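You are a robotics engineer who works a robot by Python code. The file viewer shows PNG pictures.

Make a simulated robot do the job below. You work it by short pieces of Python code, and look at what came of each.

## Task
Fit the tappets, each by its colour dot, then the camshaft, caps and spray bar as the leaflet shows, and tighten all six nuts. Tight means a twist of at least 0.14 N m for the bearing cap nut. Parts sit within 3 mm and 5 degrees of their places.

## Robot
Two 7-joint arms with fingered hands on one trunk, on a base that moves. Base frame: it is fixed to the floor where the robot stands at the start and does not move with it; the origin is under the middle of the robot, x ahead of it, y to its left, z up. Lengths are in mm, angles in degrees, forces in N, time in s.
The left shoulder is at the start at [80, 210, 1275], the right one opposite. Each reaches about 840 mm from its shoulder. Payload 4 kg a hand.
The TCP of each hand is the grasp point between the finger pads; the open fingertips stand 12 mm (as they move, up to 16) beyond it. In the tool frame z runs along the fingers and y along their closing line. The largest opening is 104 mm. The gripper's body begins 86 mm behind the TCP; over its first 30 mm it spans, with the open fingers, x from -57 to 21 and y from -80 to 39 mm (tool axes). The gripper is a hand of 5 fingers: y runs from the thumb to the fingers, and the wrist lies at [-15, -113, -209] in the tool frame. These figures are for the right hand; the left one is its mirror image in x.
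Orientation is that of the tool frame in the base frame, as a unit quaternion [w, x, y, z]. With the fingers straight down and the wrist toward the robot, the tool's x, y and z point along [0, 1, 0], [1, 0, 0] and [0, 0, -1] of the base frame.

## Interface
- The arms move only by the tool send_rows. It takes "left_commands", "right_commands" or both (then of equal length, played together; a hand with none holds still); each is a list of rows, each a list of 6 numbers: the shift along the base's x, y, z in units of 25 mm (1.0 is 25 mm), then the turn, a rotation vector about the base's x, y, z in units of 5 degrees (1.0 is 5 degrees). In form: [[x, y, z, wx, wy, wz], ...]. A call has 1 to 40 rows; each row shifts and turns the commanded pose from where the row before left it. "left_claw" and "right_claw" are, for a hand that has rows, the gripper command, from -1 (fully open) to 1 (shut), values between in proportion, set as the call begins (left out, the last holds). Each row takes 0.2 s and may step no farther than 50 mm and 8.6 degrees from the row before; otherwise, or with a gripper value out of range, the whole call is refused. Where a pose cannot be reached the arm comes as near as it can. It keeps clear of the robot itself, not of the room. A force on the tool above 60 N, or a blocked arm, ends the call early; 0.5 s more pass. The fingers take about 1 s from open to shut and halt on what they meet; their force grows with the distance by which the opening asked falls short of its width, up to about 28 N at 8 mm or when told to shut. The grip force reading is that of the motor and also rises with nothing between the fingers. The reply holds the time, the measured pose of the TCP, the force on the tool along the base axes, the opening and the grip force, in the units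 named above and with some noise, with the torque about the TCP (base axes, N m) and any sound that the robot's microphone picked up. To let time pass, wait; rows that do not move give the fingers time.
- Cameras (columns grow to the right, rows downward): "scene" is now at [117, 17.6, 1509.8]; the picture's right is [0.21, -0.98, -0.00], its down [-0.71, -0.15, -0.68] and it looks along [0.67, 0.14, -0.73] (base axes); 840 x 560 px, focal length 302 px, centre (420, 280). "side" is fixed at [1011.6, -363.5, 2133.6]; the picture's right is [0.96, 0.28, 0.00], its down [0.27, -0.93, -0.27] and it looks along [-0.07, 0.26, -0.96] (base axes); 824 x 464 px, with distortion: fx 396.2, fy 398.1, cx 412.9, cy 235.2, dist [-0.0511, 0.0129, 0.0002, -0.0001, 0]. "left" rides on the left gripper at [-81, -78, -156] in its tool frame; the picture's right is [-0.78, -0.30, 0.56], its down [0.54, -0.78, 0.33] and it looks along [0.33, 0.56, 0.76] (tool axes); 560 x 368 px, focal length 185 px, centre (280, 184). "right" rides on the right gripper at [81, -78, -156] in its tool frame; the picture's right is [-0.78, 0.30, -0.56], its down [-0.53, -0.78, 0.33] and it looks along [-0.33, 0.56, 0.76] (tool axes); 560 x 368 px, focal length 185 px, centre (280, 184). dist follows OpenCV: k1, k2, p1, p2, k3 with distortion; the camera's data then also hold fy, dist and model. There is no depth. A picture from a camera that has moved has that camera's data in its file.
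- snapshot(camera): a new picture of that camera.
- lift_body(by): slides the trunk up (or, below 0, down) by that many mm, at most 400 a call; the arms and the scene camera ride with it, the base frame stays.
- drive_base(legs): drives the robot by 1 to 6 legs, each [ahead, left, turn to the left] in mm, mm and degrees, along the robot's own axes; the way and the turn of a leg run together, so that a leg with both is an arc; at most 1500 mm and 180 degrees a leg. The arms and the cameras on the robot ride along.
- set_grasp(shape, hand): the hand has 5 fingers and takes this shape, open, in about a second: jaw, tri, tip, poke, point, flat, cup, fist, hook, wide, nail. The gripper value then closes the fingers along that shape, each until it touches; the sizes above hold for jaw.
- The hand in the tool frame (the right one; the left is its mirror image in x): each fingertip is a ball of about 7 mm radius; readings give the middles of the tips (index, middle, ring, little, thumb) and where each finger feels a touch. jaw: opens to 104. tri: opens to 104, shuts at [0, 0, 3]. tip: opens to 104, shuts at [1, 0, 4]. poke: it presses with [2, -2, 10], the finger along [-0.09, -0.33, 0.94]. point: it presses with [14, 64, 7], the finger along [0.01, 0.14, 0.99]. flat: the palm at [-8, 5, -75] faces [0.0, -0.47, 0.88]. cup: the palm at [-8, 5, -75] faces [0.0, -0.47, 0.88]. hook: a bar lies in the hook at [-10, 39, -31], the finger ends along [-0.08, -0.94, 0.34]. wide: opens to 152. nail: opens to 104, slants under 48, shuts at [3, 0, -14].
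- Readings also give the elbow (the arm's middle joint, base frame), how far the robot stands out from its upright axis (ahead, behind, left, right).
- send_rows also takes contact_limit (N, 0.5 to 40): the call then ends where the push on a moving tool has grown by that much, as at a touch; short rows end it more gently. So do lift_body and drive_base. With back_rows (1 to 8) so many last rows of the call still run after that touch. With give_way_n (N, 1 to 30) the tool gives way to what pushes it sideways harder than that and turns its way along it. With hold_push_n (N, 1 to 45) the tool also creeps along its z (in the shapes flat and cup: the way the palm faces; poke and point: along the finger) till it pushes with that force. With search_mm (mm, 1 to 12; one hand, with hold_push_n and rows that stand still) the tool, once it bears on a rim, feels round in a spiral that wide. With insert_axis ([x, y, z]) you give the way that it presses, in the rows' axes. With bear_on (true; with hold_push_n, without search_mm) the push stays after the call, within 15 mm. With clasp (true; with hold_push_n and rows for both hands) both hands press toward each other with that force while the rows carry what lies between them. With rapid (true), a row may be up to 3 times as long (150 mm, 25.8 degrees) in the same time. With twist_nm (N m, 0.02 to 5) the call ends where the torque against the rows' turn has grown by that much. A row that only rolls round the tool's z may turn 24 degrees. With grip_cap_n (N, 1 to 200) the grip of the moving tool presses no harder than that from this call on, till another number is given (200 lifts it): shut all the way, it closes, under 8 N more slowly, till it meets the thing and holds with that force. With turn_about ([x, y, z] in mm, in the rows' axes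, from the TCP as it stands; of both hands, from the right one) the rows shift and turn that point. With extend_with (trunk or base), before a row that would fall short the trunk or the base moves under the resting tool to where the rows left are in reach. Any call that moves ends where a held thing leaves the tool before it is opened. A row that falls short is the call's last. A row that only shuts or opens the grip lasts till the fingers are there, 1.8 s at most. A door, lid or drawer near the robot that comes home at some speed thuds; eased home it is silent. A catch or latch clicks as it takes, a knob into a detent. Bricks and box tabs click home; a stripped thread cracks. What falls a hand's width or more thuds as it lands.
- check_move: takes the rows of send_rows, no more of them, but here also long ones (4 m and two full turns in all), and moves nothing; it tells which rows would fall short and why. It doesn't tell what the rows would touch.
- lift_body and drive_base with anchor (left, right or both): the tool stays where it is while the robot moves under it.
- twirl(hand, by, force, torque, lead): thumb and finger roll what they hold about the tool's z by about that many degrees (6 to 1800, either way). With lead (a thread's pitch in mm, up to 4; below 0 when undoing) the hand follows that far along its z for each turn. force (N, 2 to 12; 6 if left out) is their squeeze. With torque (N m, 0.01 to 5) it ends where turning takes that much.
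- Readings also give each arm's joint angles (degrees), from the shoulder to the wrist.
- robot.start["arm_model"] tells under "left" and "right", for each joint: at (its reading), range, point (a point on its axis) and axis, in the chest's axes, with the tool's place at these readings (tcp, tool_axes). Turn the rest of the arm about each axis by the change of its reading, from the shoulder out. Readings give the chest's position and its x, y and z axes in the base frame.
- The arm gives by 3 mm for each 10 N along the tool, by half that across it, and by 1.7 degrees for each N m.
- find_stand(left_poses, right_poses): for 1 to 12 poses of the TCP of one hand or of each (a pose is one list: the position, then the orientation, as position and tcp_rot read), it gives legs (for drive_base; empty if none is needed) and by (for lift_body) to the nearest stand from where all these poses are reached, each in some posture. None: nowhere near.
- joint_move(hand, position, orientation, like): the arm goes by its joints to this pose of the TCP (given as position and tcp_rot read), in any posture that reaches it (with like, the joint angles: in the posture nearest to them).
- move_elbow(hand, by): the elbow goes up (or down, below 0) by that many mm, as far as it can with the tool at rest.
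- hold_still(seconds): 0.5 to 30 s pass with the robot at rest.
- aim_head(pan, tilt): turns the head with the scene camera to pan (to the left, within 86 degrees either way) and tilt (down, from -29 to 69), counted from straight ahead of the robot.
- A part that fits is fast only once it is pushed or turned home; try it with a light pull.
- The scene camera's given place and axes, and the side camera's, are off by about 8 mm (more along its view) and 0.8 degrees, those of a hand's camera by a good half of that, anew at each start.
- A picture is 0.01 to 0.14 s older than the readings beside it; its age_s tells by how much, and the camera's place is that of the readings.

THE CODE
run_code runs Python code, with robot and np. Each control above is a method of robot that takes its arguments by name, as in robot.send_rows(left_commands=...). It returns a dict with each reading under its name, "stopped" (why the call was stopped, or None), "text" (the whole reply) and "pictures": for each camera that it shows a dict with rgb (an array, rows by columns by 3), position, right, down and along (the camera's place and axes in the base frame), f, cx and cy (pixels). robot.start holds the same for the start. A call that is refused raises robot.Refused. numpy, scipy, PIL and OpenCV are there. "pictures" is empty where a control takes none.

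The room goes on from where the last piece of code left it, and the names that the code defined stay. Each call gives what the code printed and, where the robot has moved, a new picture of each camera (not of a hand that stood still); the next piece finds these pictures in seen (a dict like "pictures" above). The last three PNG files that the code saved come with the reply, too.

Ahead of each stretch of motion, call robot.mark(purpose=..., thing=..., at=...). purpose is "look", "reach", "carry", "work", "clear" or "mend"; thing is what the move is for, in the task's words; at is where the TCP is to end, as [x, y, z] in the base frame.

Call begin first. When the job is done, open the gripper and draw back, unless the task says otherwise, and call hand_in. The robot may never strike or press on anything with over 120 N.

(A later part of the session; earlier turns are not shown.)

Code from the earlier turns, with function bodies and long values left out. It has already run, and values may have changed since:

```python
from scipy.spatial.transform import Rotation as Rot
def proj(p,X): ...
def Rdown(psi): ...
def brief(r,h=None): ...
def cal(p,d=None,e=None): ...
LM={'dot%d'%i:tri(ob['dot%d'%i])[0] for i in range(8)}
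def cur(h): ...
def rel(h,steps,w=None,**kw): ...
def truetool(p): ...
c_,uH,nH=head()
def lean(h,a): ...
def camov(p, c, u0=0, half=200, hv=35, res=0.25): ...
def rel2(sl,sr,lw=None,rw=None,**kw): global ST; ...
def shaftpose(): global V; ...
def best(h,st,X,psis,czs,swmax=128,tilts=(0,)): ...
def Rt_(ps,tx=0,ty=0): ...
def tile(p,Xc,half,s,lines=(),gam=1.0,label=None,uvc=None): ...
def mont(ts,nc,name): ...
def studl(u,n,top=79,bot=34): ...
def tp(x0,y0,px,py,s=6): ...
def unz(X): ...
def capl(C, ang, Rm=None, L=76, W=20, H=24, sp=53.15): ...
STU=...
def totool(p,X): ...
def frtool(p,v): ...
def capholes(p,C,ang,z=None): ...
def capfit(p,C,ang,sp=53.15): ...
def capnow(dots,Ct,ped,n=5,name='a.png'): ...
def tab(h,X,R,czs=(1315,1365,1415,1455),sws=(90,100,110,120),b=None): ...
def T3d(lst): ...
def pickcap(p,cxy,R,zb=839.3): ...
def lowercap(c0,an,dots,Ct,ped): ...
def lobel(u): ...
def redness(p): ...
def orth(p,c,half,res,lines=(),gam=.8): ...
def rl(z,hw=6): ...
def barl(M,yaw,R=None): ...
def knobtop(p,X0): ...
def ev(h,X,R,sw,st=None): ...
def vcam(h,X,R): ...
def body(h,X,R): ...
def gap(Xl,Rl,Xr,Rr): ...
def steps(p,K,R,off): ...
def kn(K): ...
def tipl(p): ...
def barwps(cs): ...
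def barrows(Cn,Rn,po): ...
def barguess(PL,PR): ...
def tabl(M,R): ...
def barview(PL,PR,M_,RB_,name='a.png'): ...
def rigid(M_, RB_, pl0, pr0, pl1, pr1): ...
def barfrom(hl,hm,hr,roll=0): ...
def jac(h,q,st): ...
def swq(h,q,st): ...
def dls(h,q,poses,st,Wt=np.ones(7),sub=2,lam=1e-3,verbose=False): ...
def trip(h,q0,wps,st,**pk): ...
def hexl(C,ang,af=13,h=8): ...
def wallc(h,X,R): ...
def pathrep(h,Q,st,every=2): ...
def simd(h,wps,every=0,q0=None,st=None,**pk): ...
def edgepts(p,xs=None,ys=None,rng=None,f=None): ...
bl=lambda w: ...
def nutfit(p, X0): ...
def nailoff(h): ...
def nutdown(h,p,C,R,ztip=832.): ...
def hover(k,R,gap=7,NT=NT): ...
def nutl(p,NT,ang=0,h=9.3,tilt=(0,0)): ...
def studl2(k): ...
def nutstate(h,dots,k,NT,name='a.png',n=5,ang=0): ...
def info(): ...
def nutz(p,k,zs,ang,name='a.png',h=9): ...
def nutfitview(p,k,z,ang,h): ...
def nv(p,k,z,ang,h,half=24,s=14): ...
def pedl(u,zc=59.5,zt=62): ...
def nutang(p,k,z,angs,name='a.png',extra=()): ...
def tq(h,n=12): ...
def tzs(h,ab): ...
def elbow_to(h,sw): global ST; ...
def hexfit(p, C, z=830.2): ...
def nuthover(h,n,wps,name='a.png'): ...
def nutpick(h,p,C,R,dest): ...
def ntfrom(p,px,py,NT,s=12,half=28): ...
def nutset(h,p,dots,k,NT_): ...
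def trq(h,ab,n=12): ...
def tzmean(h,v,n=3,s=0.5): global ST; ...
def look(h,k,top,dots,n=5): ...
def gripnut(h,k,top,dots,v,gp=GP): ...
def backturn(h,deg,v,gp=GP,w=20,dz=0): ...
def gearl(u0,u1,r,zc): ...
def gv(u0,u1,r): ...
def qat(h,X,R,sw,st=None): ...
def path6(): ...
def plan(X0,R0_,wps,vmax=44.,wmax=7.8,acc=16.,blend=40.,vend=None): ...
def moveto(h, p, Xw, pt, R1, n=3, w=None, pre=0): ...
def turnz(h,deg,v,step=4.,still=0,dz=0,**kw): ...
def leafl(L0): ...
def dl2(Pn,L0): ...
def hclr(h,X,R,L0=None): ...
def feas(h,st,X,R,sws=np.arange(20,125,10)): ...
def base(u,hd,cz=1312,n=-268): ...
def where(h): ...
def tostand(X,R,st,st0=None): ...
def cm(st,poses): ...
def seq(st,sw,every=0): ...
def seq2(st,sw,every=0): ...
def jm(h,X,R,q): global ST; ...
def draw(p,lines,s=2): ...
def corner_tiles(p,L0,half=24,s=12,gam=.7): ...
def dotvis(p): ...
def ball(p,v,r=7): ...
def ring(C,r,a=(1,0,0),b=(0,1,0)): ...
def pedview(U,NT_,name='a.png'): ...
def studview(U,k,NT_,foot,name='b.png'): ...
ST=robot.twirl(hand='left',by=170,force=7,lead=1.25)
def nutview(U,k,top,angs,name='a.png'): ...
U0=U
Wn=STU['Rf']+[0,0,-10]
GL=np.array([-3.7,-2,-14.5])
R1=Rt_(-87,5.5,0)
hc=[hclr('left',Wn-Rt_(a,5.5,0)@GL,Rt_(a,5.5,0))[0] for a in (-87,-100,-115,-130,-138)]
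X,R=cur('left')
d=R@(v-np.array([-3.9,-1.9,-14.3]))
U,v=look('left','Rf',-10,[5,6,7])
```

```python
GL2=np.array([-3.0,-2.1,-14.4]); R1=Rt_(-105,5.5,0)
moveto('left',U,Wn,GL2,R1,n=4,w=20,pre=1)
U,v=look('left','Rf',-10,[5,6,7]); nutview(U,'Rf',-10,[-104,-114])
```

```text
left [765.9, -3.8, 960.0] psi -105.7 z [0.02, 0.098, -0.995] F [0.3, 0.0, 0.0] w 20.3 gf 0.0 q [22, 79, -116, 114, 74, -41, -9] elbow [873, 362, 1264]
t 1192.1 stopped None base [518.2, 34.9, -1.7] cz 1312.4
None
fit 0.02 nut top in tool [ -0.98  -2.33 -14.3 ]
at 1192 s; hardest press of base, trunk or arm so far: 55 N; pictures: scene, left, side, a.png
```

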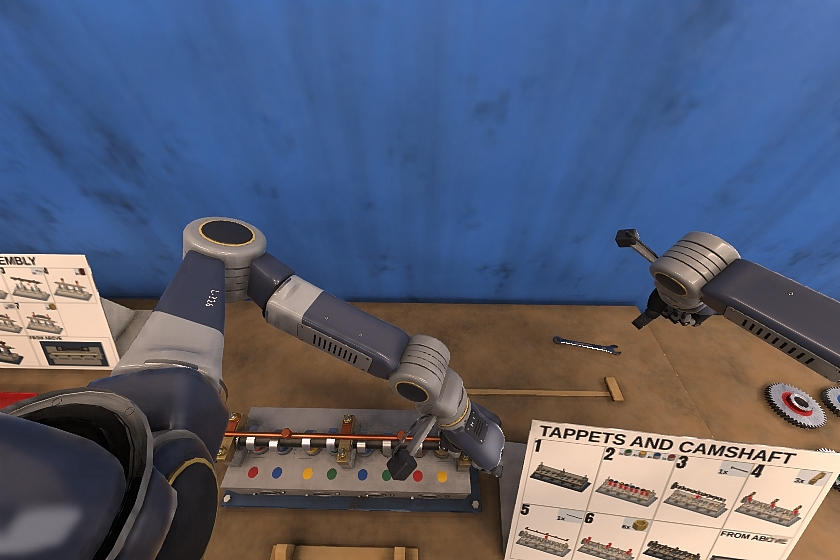

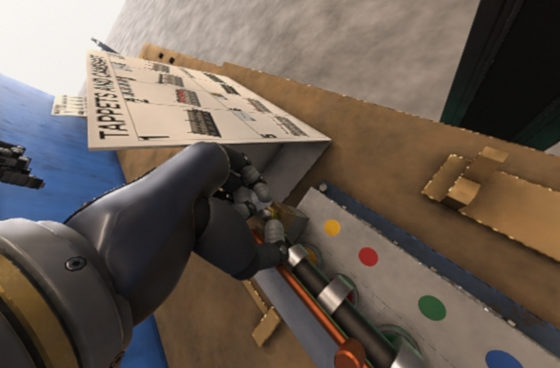

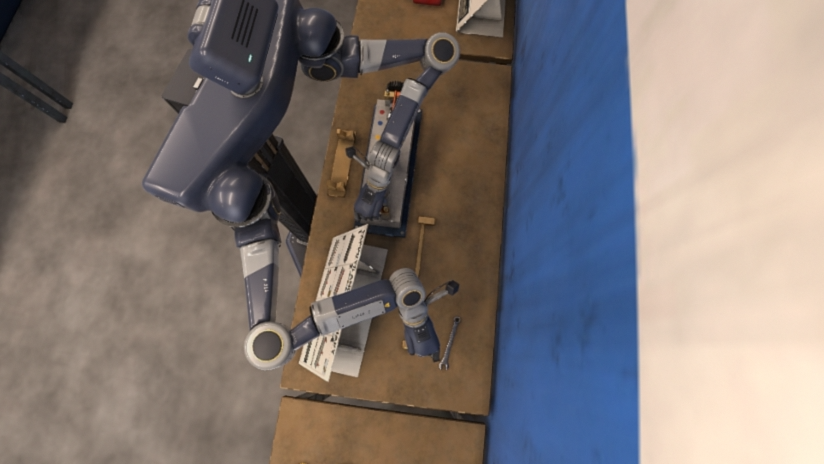

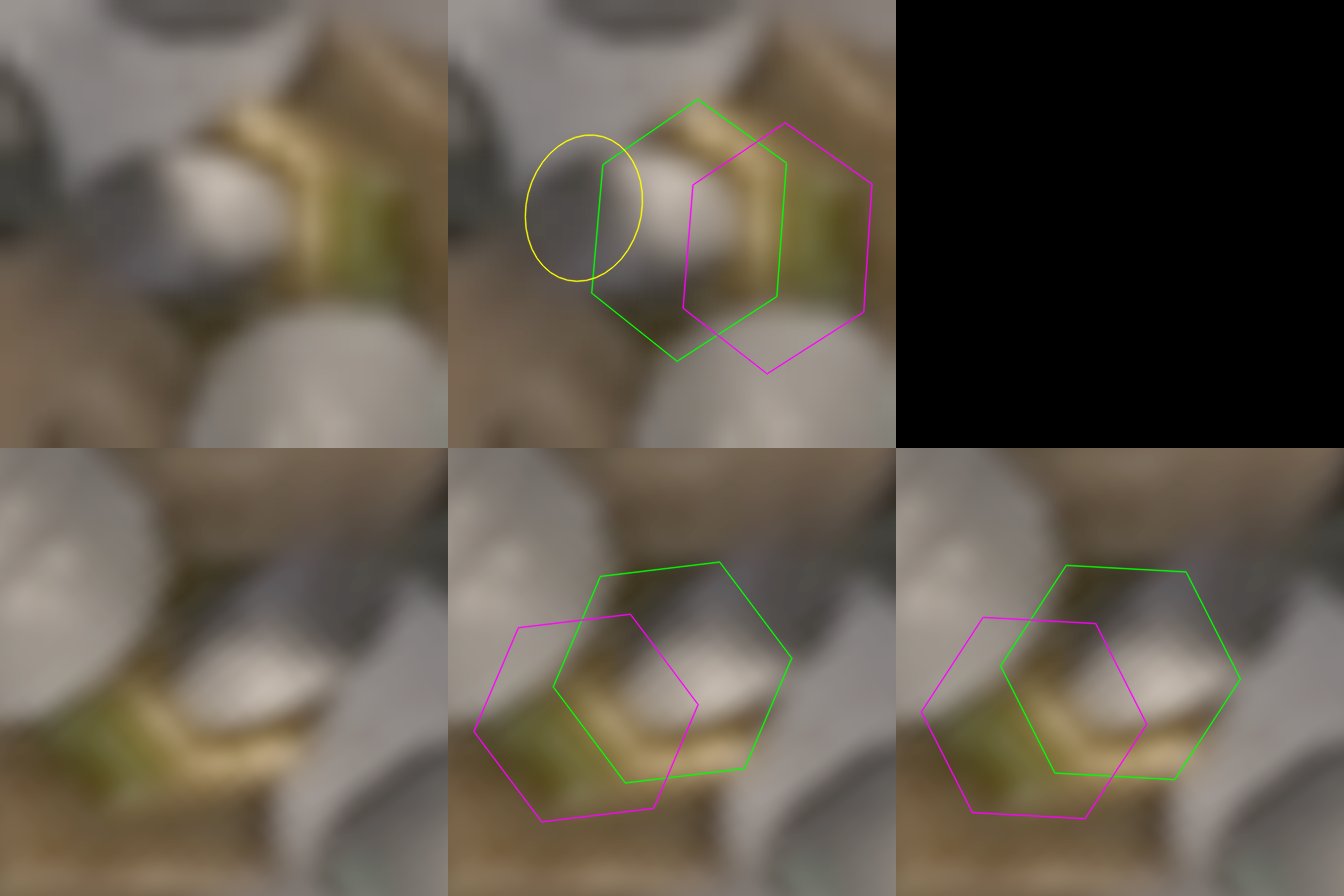

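```python
X,R=cur('left'); d=R@(v-np.array([-1.9,-2.2,-14.6]))
rel('left',[d,[0,0,0],[0,0,0],[0,0,0]],w=0,grip_cap_n=200); brief(ST,'left'); print([ST['left_fingertips'][i] for i in (0,4)],ST.get('left_touch'),ST['left_wrist_torque'])
U,v=look('left','Rf',-10,[5,6,7])
t=turnz('left',-29,v,twist_nm=0.22,still=2,dz=-.3)
U,v=look('left','Rf',-10,[5,6,7]); nutview(U,'Rf',-10,[-112,-122]); print(info())
```

```text
left [765.6, -1.2, 960.5] psi -105.9 z [0.023, 0.096, -0.995] F [-1.0, -1.3, 5.4] w 4.5 gf 28.2 q [22, 79, -115, 114, 74, -41, -9] elbow [873, 362, 1264]
t 1194.8 stopped None base [518.1, 34.9, -1.7] cz 1312.4
[[-4.2, 9.9, -12.3], [-2.2, -13.1, -15.2]] [[0.9, 5.2, -7.4], None, None, None, [1.2, -7.8, -8.4]] [0.04, 0.0, -0.01]
fit 0.01 nut top in tool [ -1.36  -2.34 -13.18]
psi -134.4 [765.3, -3.2, 961.0] Tz 0.13 [-0.04, 0.0, 0.13] [0.4, -2.2, 8.2] w 3.5 28.6 [[-2.9, 9.9, -11.8], [-4.4, -13.6, -15.2]] [[-0.4, 4.9, -5.2], None, None, None, [-2.4, -9.1, -7.2]] None sw 94
fit 0.05 nut top in tool [ -1.31  -2.09 -12.27]
["left joints allow a turn about the tool's z of: [160.0, -130.0]"]
at 1198 s; hardest press of base, trunk or arm so far: 55 N; pictures: scene, left, side, a.png
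```

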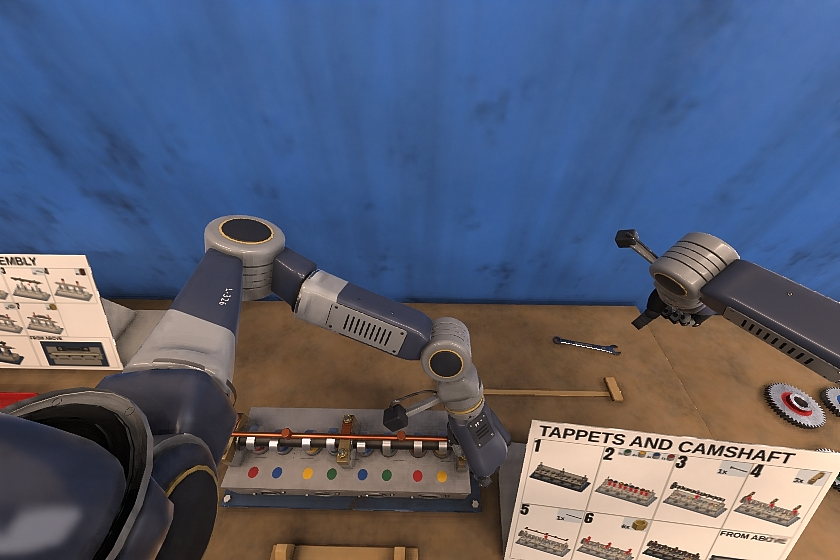

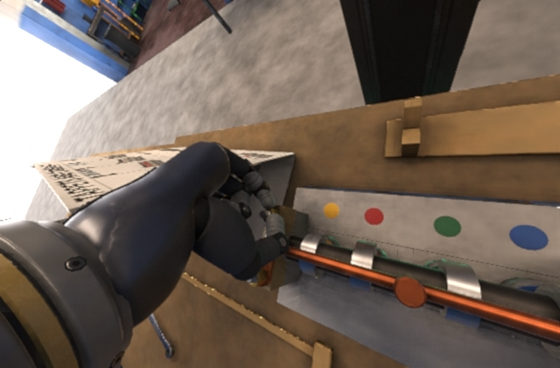

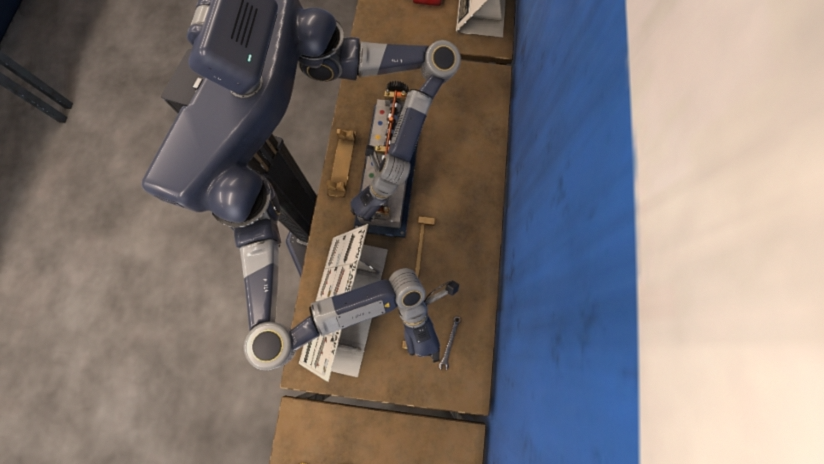

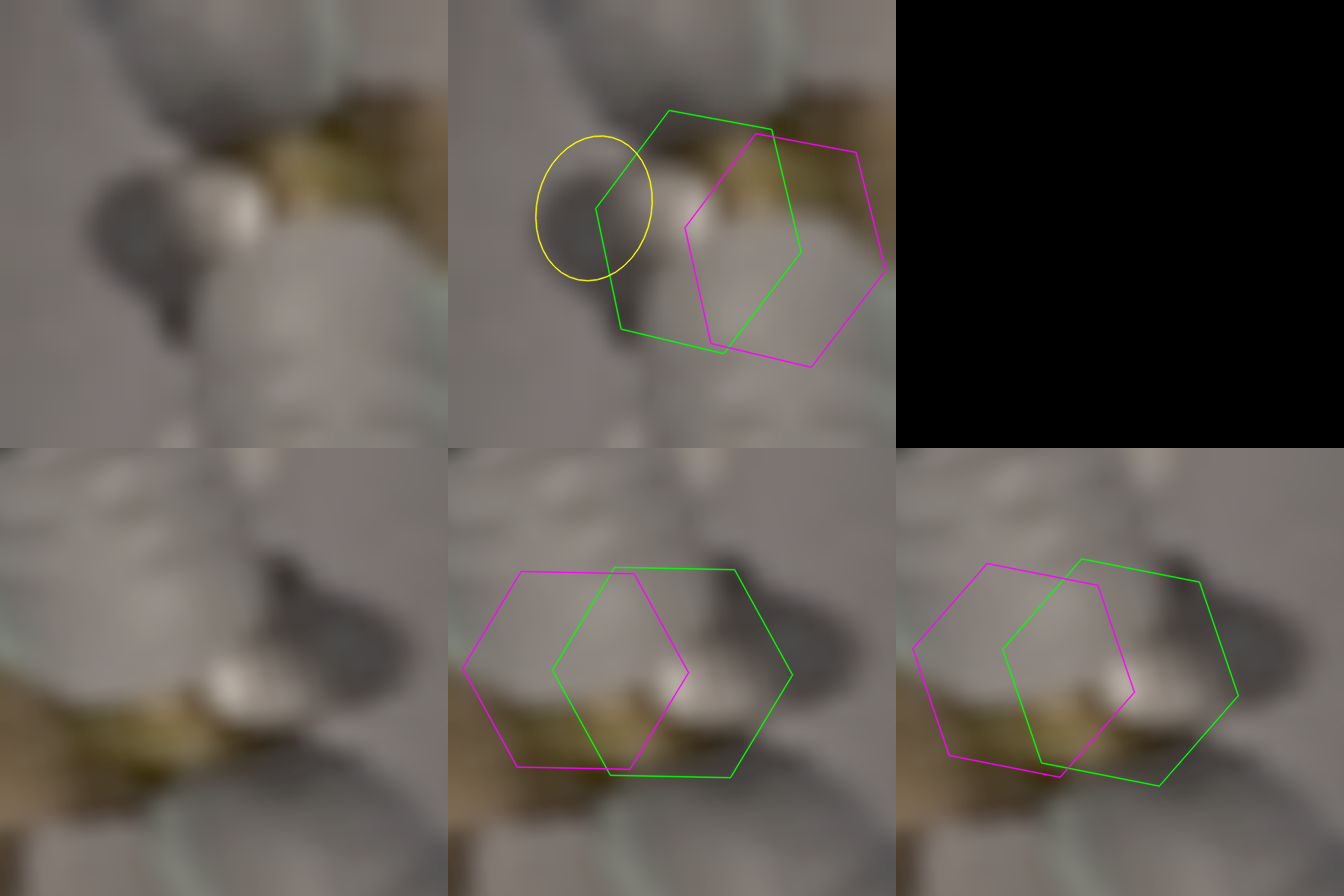

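```python
robot.mark(purpose='mend',thing='bearing cap nut',at=[float(x) for x in cur('left')[0]])
rel('left',[[0,0,0]]*2,w=19)
U,v=look('left','Rf',-10,[5,6,7]); nutview(U,'Rf',-10,[-104,-114]); print(ST['left_force'],ST.get('left_touch'),ST['left_grip_width'])
```

```text
fit 0.06 nut top in tool [ -0.92  -1.98 -12.  ]
[0.2, 0.2, 0.0] None 19.6
at 1200 s; hardest press of base, trunk or arm so far: 55 N; pictures: scene, left, side, a.png
```

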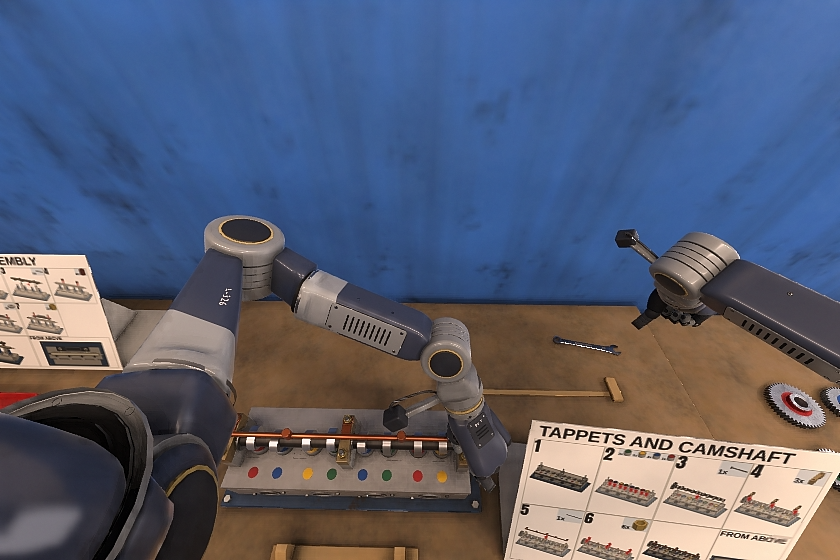

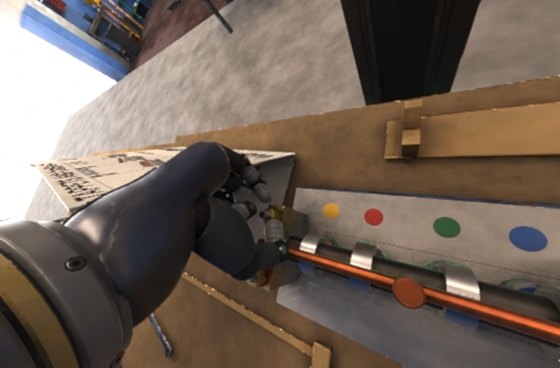

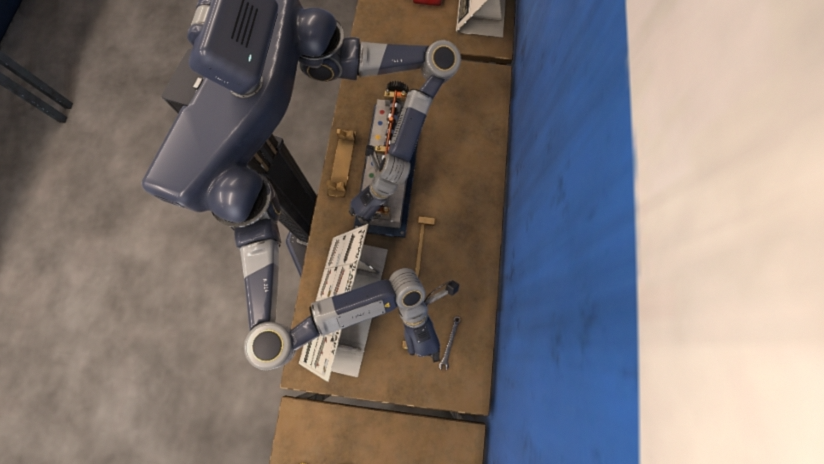

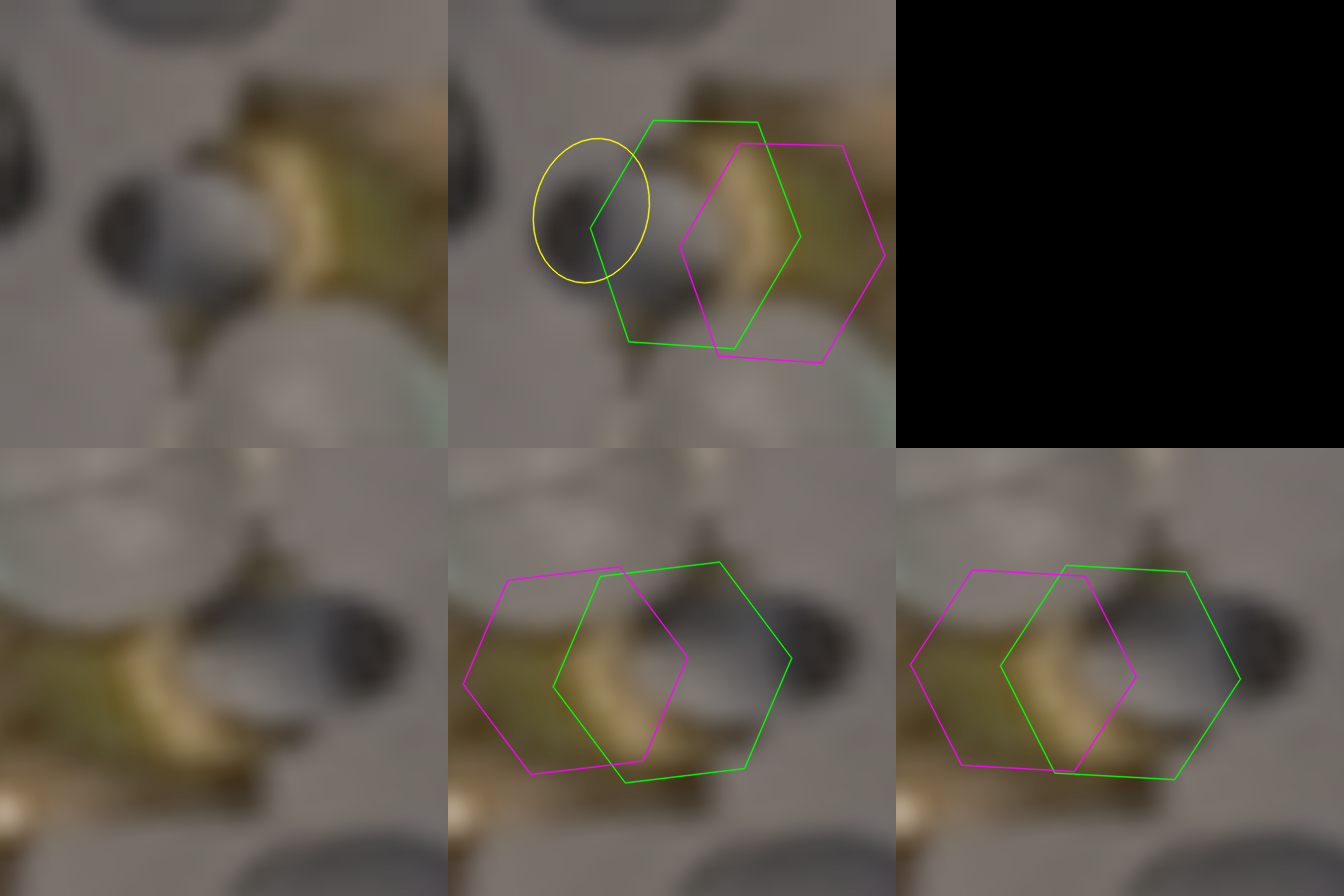

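```python
STU['Rf']=STU['Rf']-uH*.4+nH*.35; Wn=STU['Rf']+[0,0,-10]
U,v=look('left','Rf',-10,[5,6,7])
GL2=np.array([-3.8,-2.2,-15.0]); R1=Rt_(-110,5.5,0)
moveto('left',U,Wn,GL2,R1,n=4)
U,v=look('left','Rf',-10,[5,6,7]); nutview(U,'Rf',-10,[-107,-114])
```

```text
fit 0.06 nut top in tool [ -0.38  -2.01 -12.01]
left [769.3, -3.6, 957.4] psi -110.5 z [0.04, 0.098, -0.994] F [-0.4, -0.7, 4.4] w 18.7 gf 0.1 q [21, 80, -116, 112, 79, -40, -17] elbow [876, 356, 1273]
t 1201.8 stopped None base [518.1, 34.9, -1.7] cz 1315.4
None
fit 0.01 nut top in tool [ -3.97  -1.42 -17.19]
at 1202 s; hardest press of base, trunk or arm so far: 55 N; pictures: scene, left, side, a.png
```

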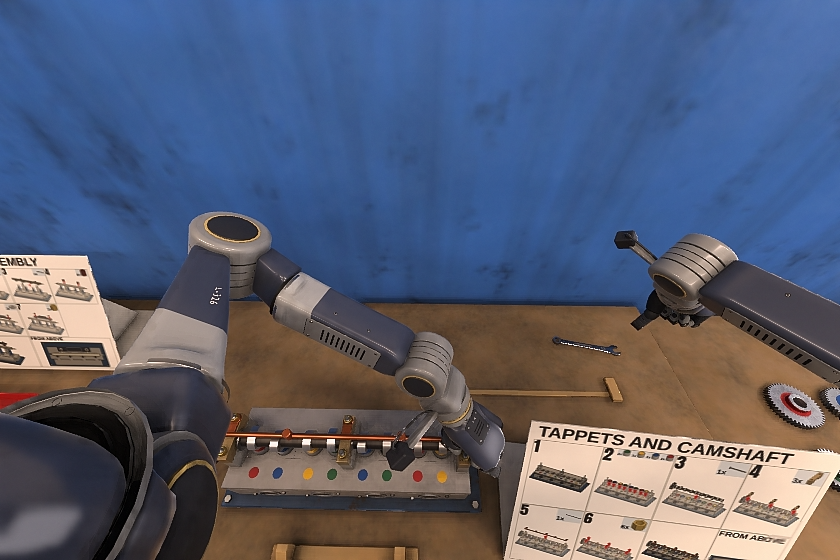

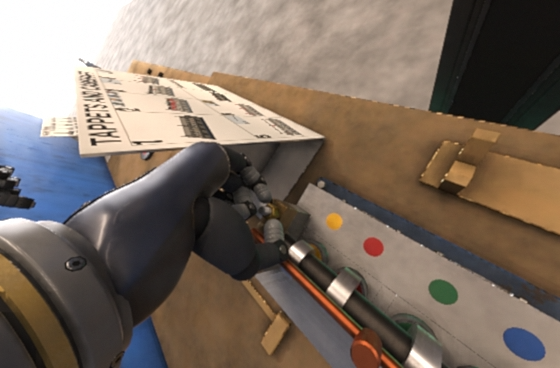

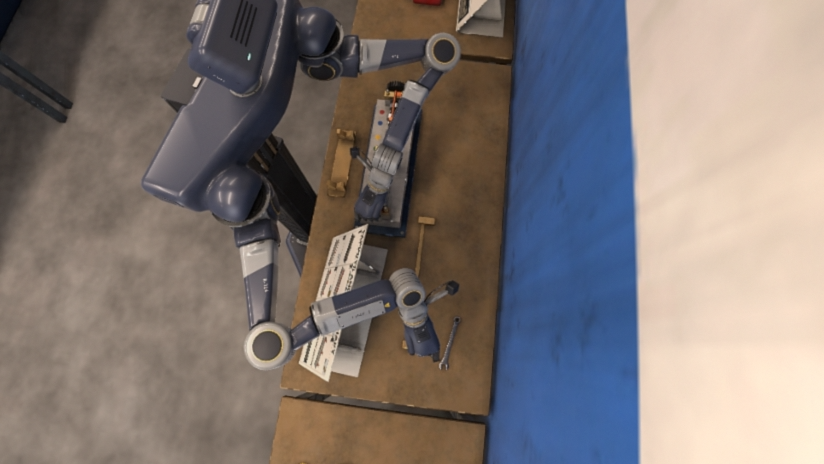

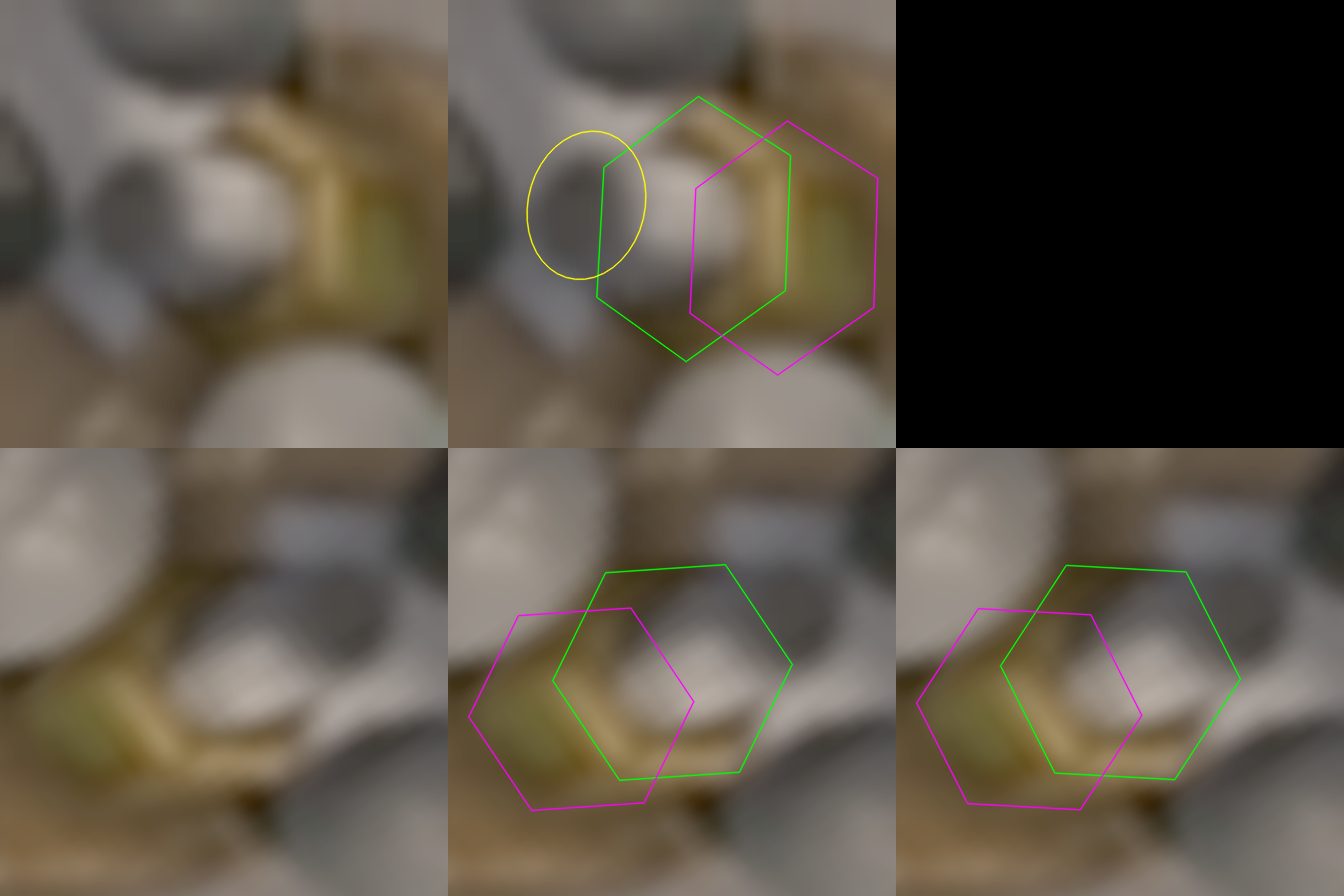

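```python
where('left')
X,R=cur('left'); rel('left',[R@np.array([0,.5,0])*0+[0,0,2.0],[0,0,0]]); brief(ST,'left'); print(ST.get('left_touch'))
U,v=look('left','Rf',-10,[5,6,7]); nutview(U,'Rf',-10,[-105,-114])
```

```text
F [-0.1  0.3 -4.5] T [ 0.16  0.02 -0.02] contact x,y 5 -34
left [770.5, -2.5, 957.1] psi -110.6 z [0.042, 0.098, -0.994] F [0.3, 0.7, 1.0] w 18.7 gf 0.0 q [21, 80, -116, 112, 79, -40, -17] elbow [875, 356, 1275]
t 1202.3 stopped None base [518.2, 34.9, -1.7] cz 1315.4
None
fit 0.01 nut top in tool [ -4.31  -1.54 -16.57]
at 1202 s; hardest press of base, trunk or arm so far: 55 N; pictures: scene, side, a.png
```

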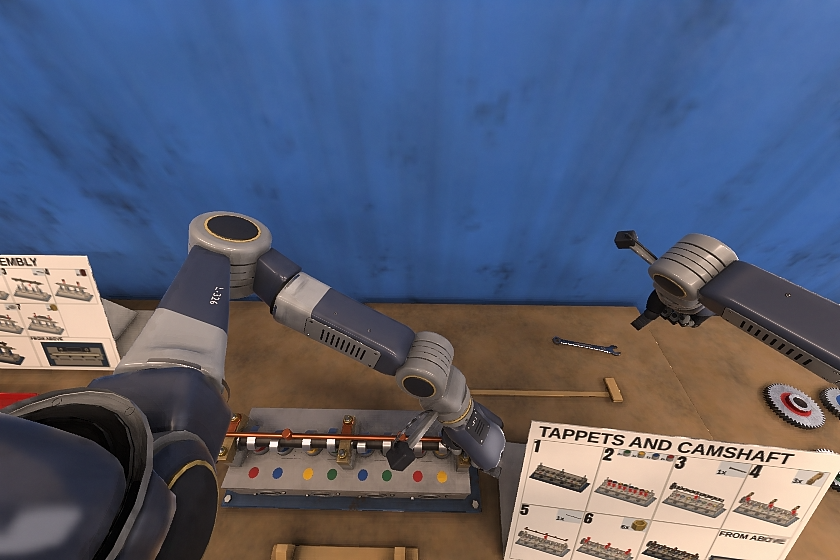

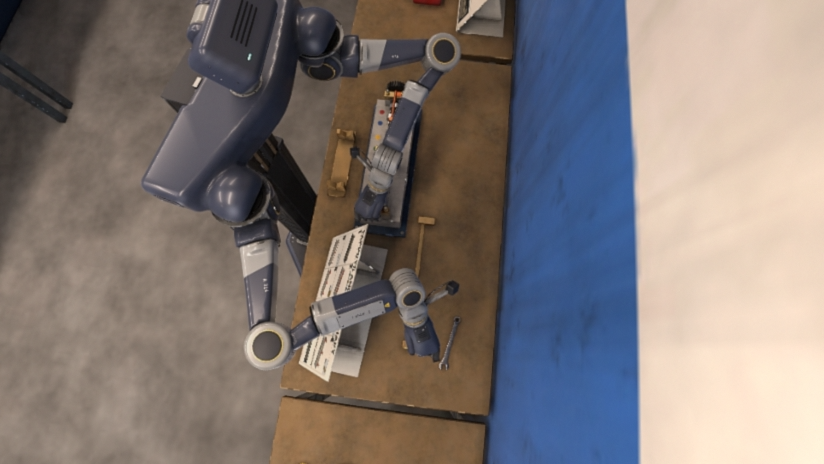

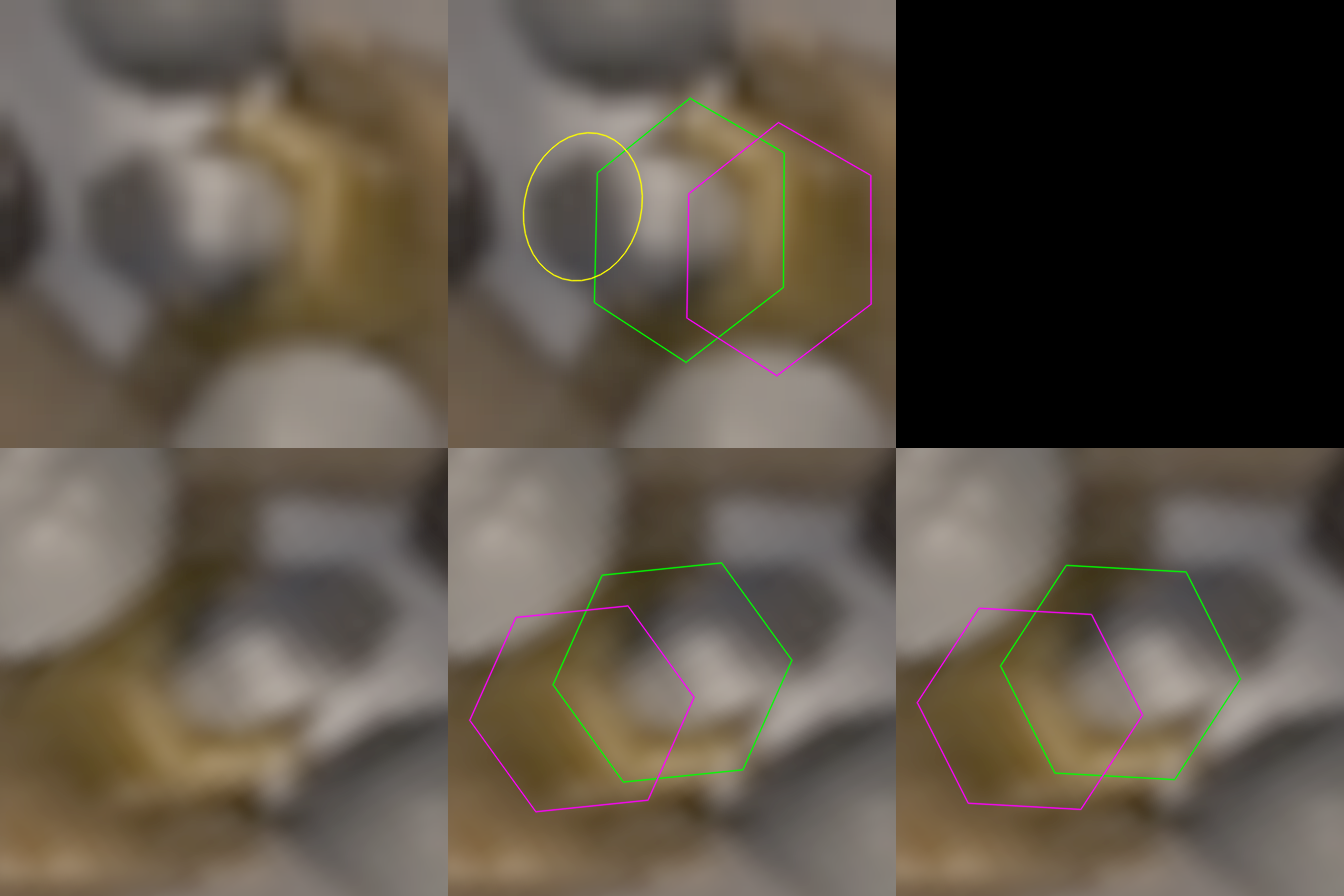

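```python
robot.mark(purpose='work',thing='bearing cap nut',at=[float(x) for x in cur('left')[0]])
rel('left',[[0,0,1.2],[0,0,0],[0,0,0],[0,0,0]],w=0,grip_cap_n=200); brief(ST,'left'); print([ST['left_fingertips'][i] for i in (0,4)],ST.get('left_touch'),ST['left_wrist_torque'])
U,v=look('left','Rf',-10,[5,6,7])
print([hclr('left',Wn-Rt_(a,6,0)@v,Rt_(a,6,0))[0] for a in (-130,-138,-145)])
if ST['left_grip_width']>6 and v[2]<-14:
    t=turnz('left',-30,v,twist_nm=0.22,still=2)
    U,v=look('left','Rf',-10,[5,6,7])
nutview(U,'Rf',-10,[-112,-122]); print(info())
```

```text
left [769.5, -3.1, 958.6] psi -110.5 z [0.039, 0.09, -0.995] F [2.9, -1.6, -1.4] w 14.7 gf 28.4 q [21, 80, -116, 112, 79, -40, -18] elbow [874, 357, 1273]
t 1203.6 stopped None base [518.2, 34.9, -1.7] cz 1315.5
[[-3.5, 14.1, -13.4], [-3.0, -14.2, -15.2]] [[-7.1, 11.2, -5.6], None, None, None, None] [-0.21, 0.06, 0.18]
fit 0.02 nut top in tool [ -5.18  -1.73 -15.09]
[11, 9, 10]
psi -140.2 [773.9, -8.9, 961.2] Tz 0.172 [-0.01, 0.1, 0.14] [12.4, -6.5, 1.9] w 11.3 28.5 [[-1.4, 15.2, -10.9], [-6.1, -13.2, -16.2]] [[-6.7, 11.7, -5.5], None, None, None, None] None sw 94
fit 0.05 nut top in tool [-10.94  -0.04 -13.34]
["left joints allow a turn about the tool's z of: [160.0, -140.0]"]
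at 1207 s; hardest press of base, trunk or arm so far: 55 N; pictures: scene, left, side, a.png
```

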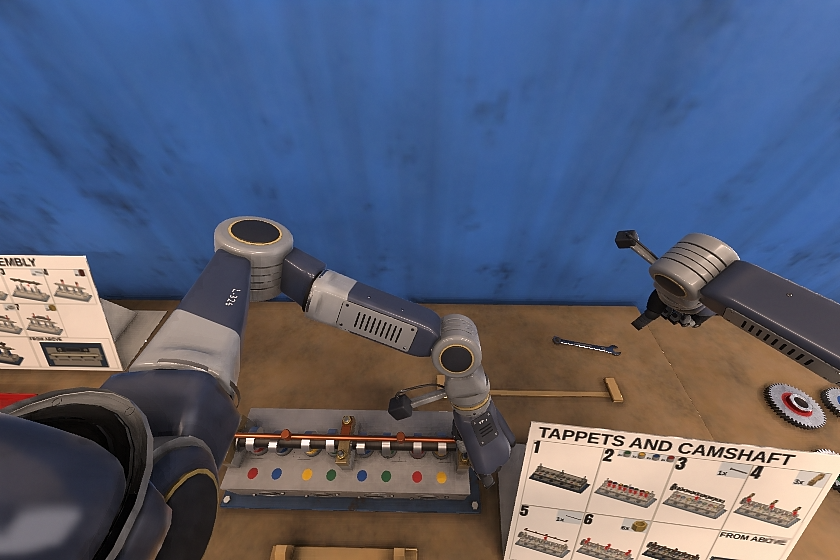

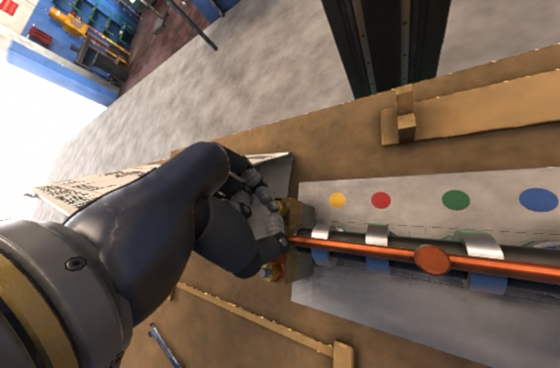

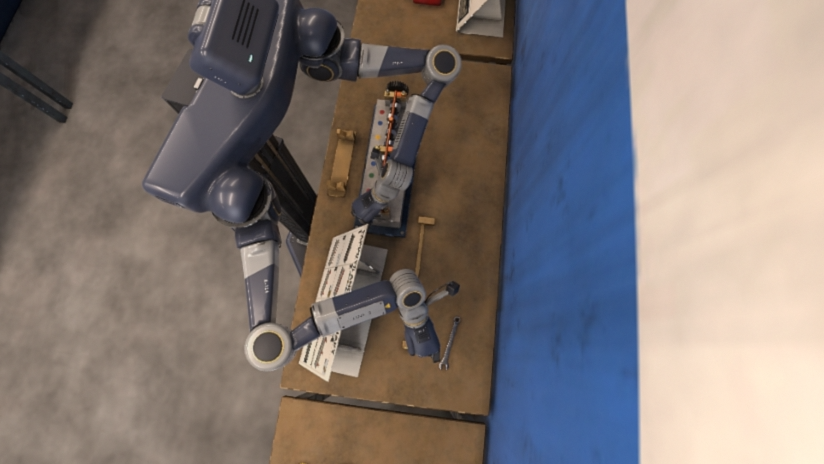

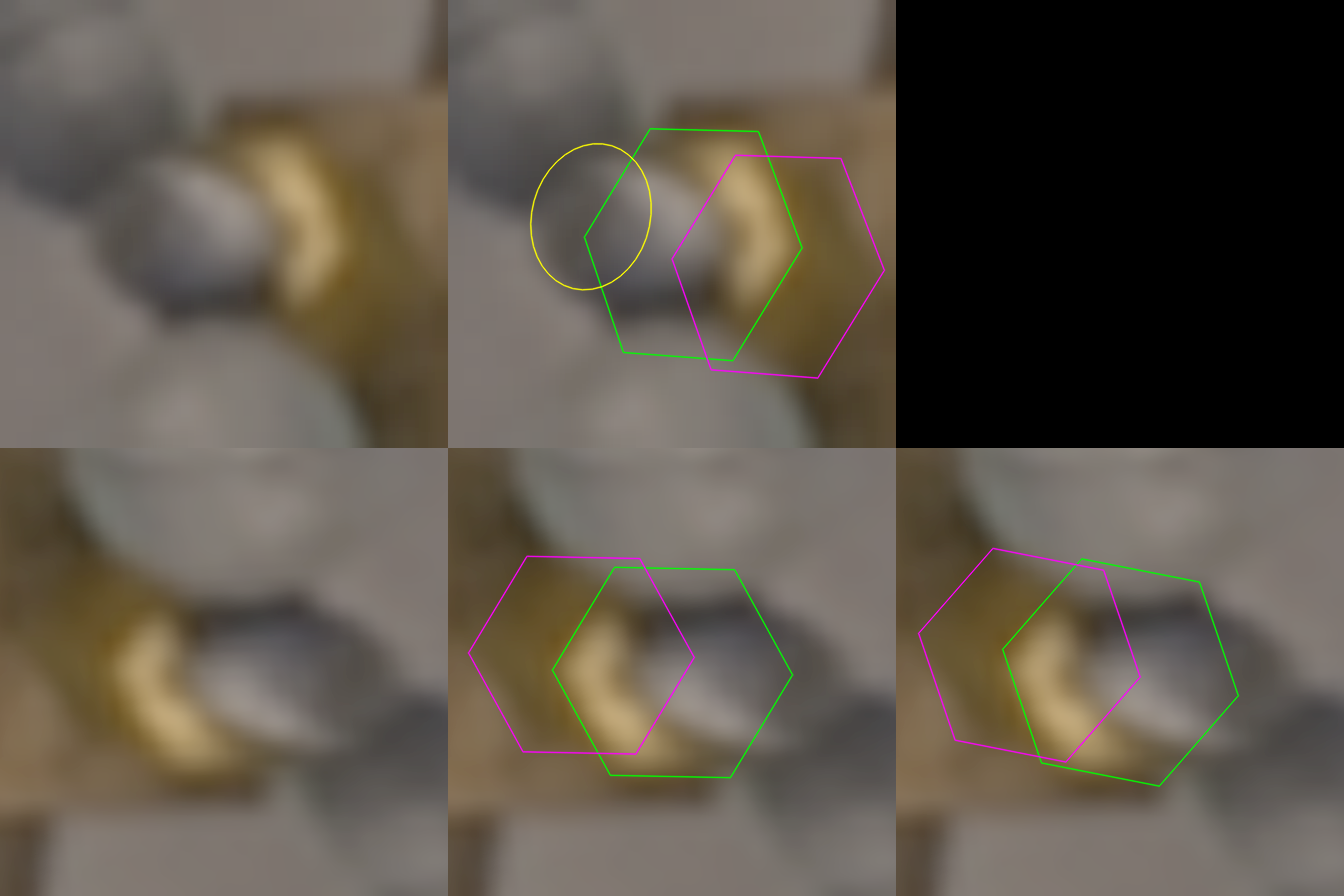

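```python
robot.mark(purpose='mend',thing='bearing cap nut',at=[float(x) for x in Wn-Rt_(-111,4.5,0)@np.array([-3.7,-2.1,-14.0])])
rel('left',[[0,0,0]]*2,w=18); brief(ST,'left'); print(ST.get('left_touch'))
U,v=look('left','Rf',-10,[5,6,7])
GL2=np.array([-3.7,-2.1,-13.2]); R1=Rt_(-110.5,4.5,0)
moveto('left',U,Wn,GL2,R1,n=5)
U,v=look('left','Rf',-10,[5,6,7]); nutview(U,'Rf',-10,[-105,-114])
Rt=truetool(U)[1]; print(np.round(Rot.from_matrix(Rdown(-110.5).T@Rt).as_rotvec()*57.3,1))
```

```text
left [775.5, -10.2, 963.2] psi -140.1 z [0.083, 0.054, -0.995] F [-1.5, -0.5, 0.3] w 17.7 gf 0.0 q [15, 79, -110, 101, 102, -54, -60] elbow [885, 329, 1263]
t 1209.6 stopped None base [518.2, 35.0, -1.7] cz 1313.3
None
fit 0.04 nut top in tool [-12.34   0.11 -11.9 ]
left [762.9, -0.4, 959.2] psi -111.4 z [0.021, 0.079, -0.997] F [1.7, -2.8, 2.1] w 18.7 gf 0.1 q [22, 80, -117, 113, 81, -38, -19] elbow [871, 361, 1275]
t 1211.1 stopped None base [518.1, 34.8, -1.7] cz 1314.4
[None, [5.8, -0.7, -26.8], None, None, None]
fit 0.06 nut top in tool [  2.73  -1.75 -15.55]
[ 4.8 -0.5  0.5]
at 1211 s; hardest press of base, trunk or arm so far: 55 N; pictures: scene, left, side, a.png
```

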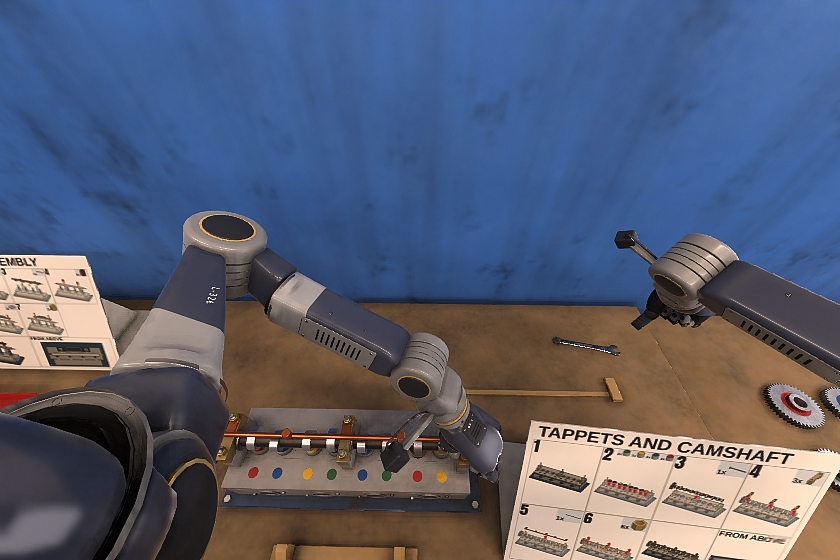

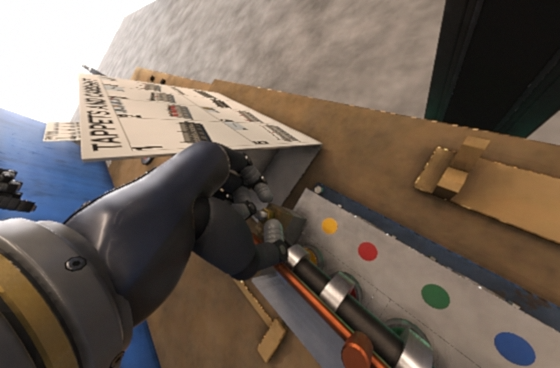

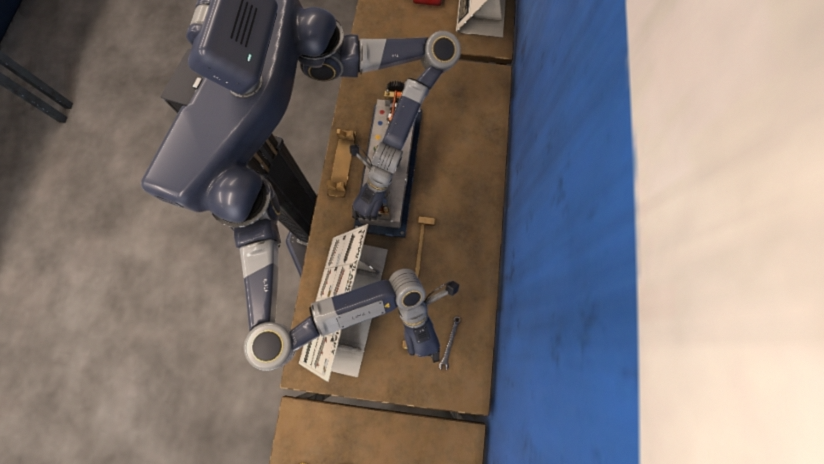

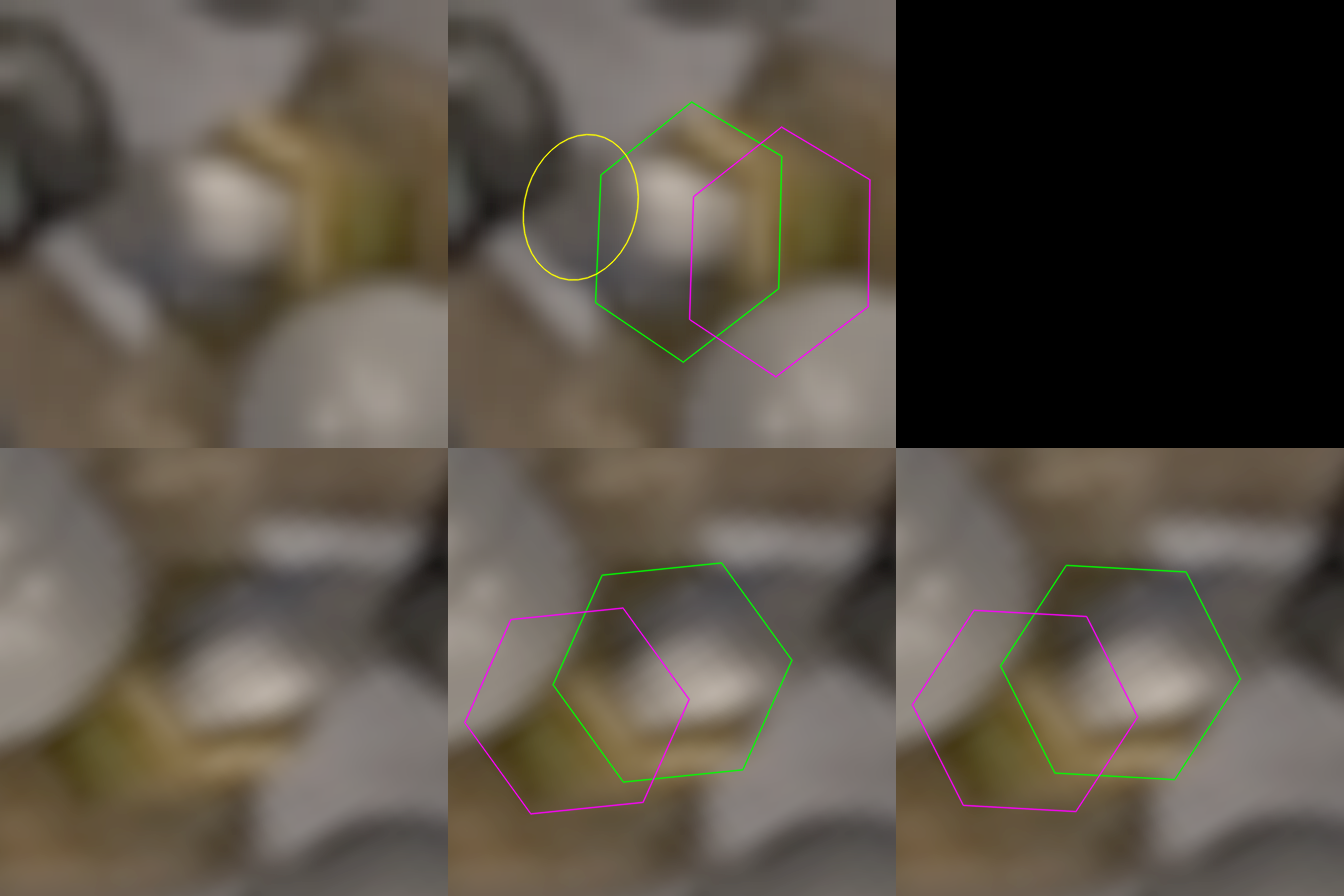

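```python
GL2=np.array([-3.7,-2.1,-14.0])
X,R=cur('left'); d=R@(v-GL2); print(np.round(d,1))
rel('left',[d*.5,d*.5,[0,0,0],[0,0,0]]); brief(ST,'left'); print(ST.get('left_touch'))
U,v=look('left','Rf',-10,[5,6,7]); nutview(U,'Rf',-10,[-105,-114])
```

```text
[ 5.8 -2.8  1.5]
left [766.8, -2.3, 958.8] psi -111.4 z [0.021, 0.079, -0.997] F [-0.4, -0.6, -0.2] w 19.0 gf 0.2 q [22, 80, -116, 112, 82, -39, -21] elbow [877, 361, 1273]
t 1212.0 stopped None base [518.1, 34.9, -1.7] cz 1315.5
[[-6.3, 13.8, -5.6], None, None, None, None]
fit 0.04 nut top in tool [ -2.24  -0.91 -15.46]
at 1212 s; hardest press of base, trunk or arm so far: 55 N; pictures: scene, left, side, a.png
```

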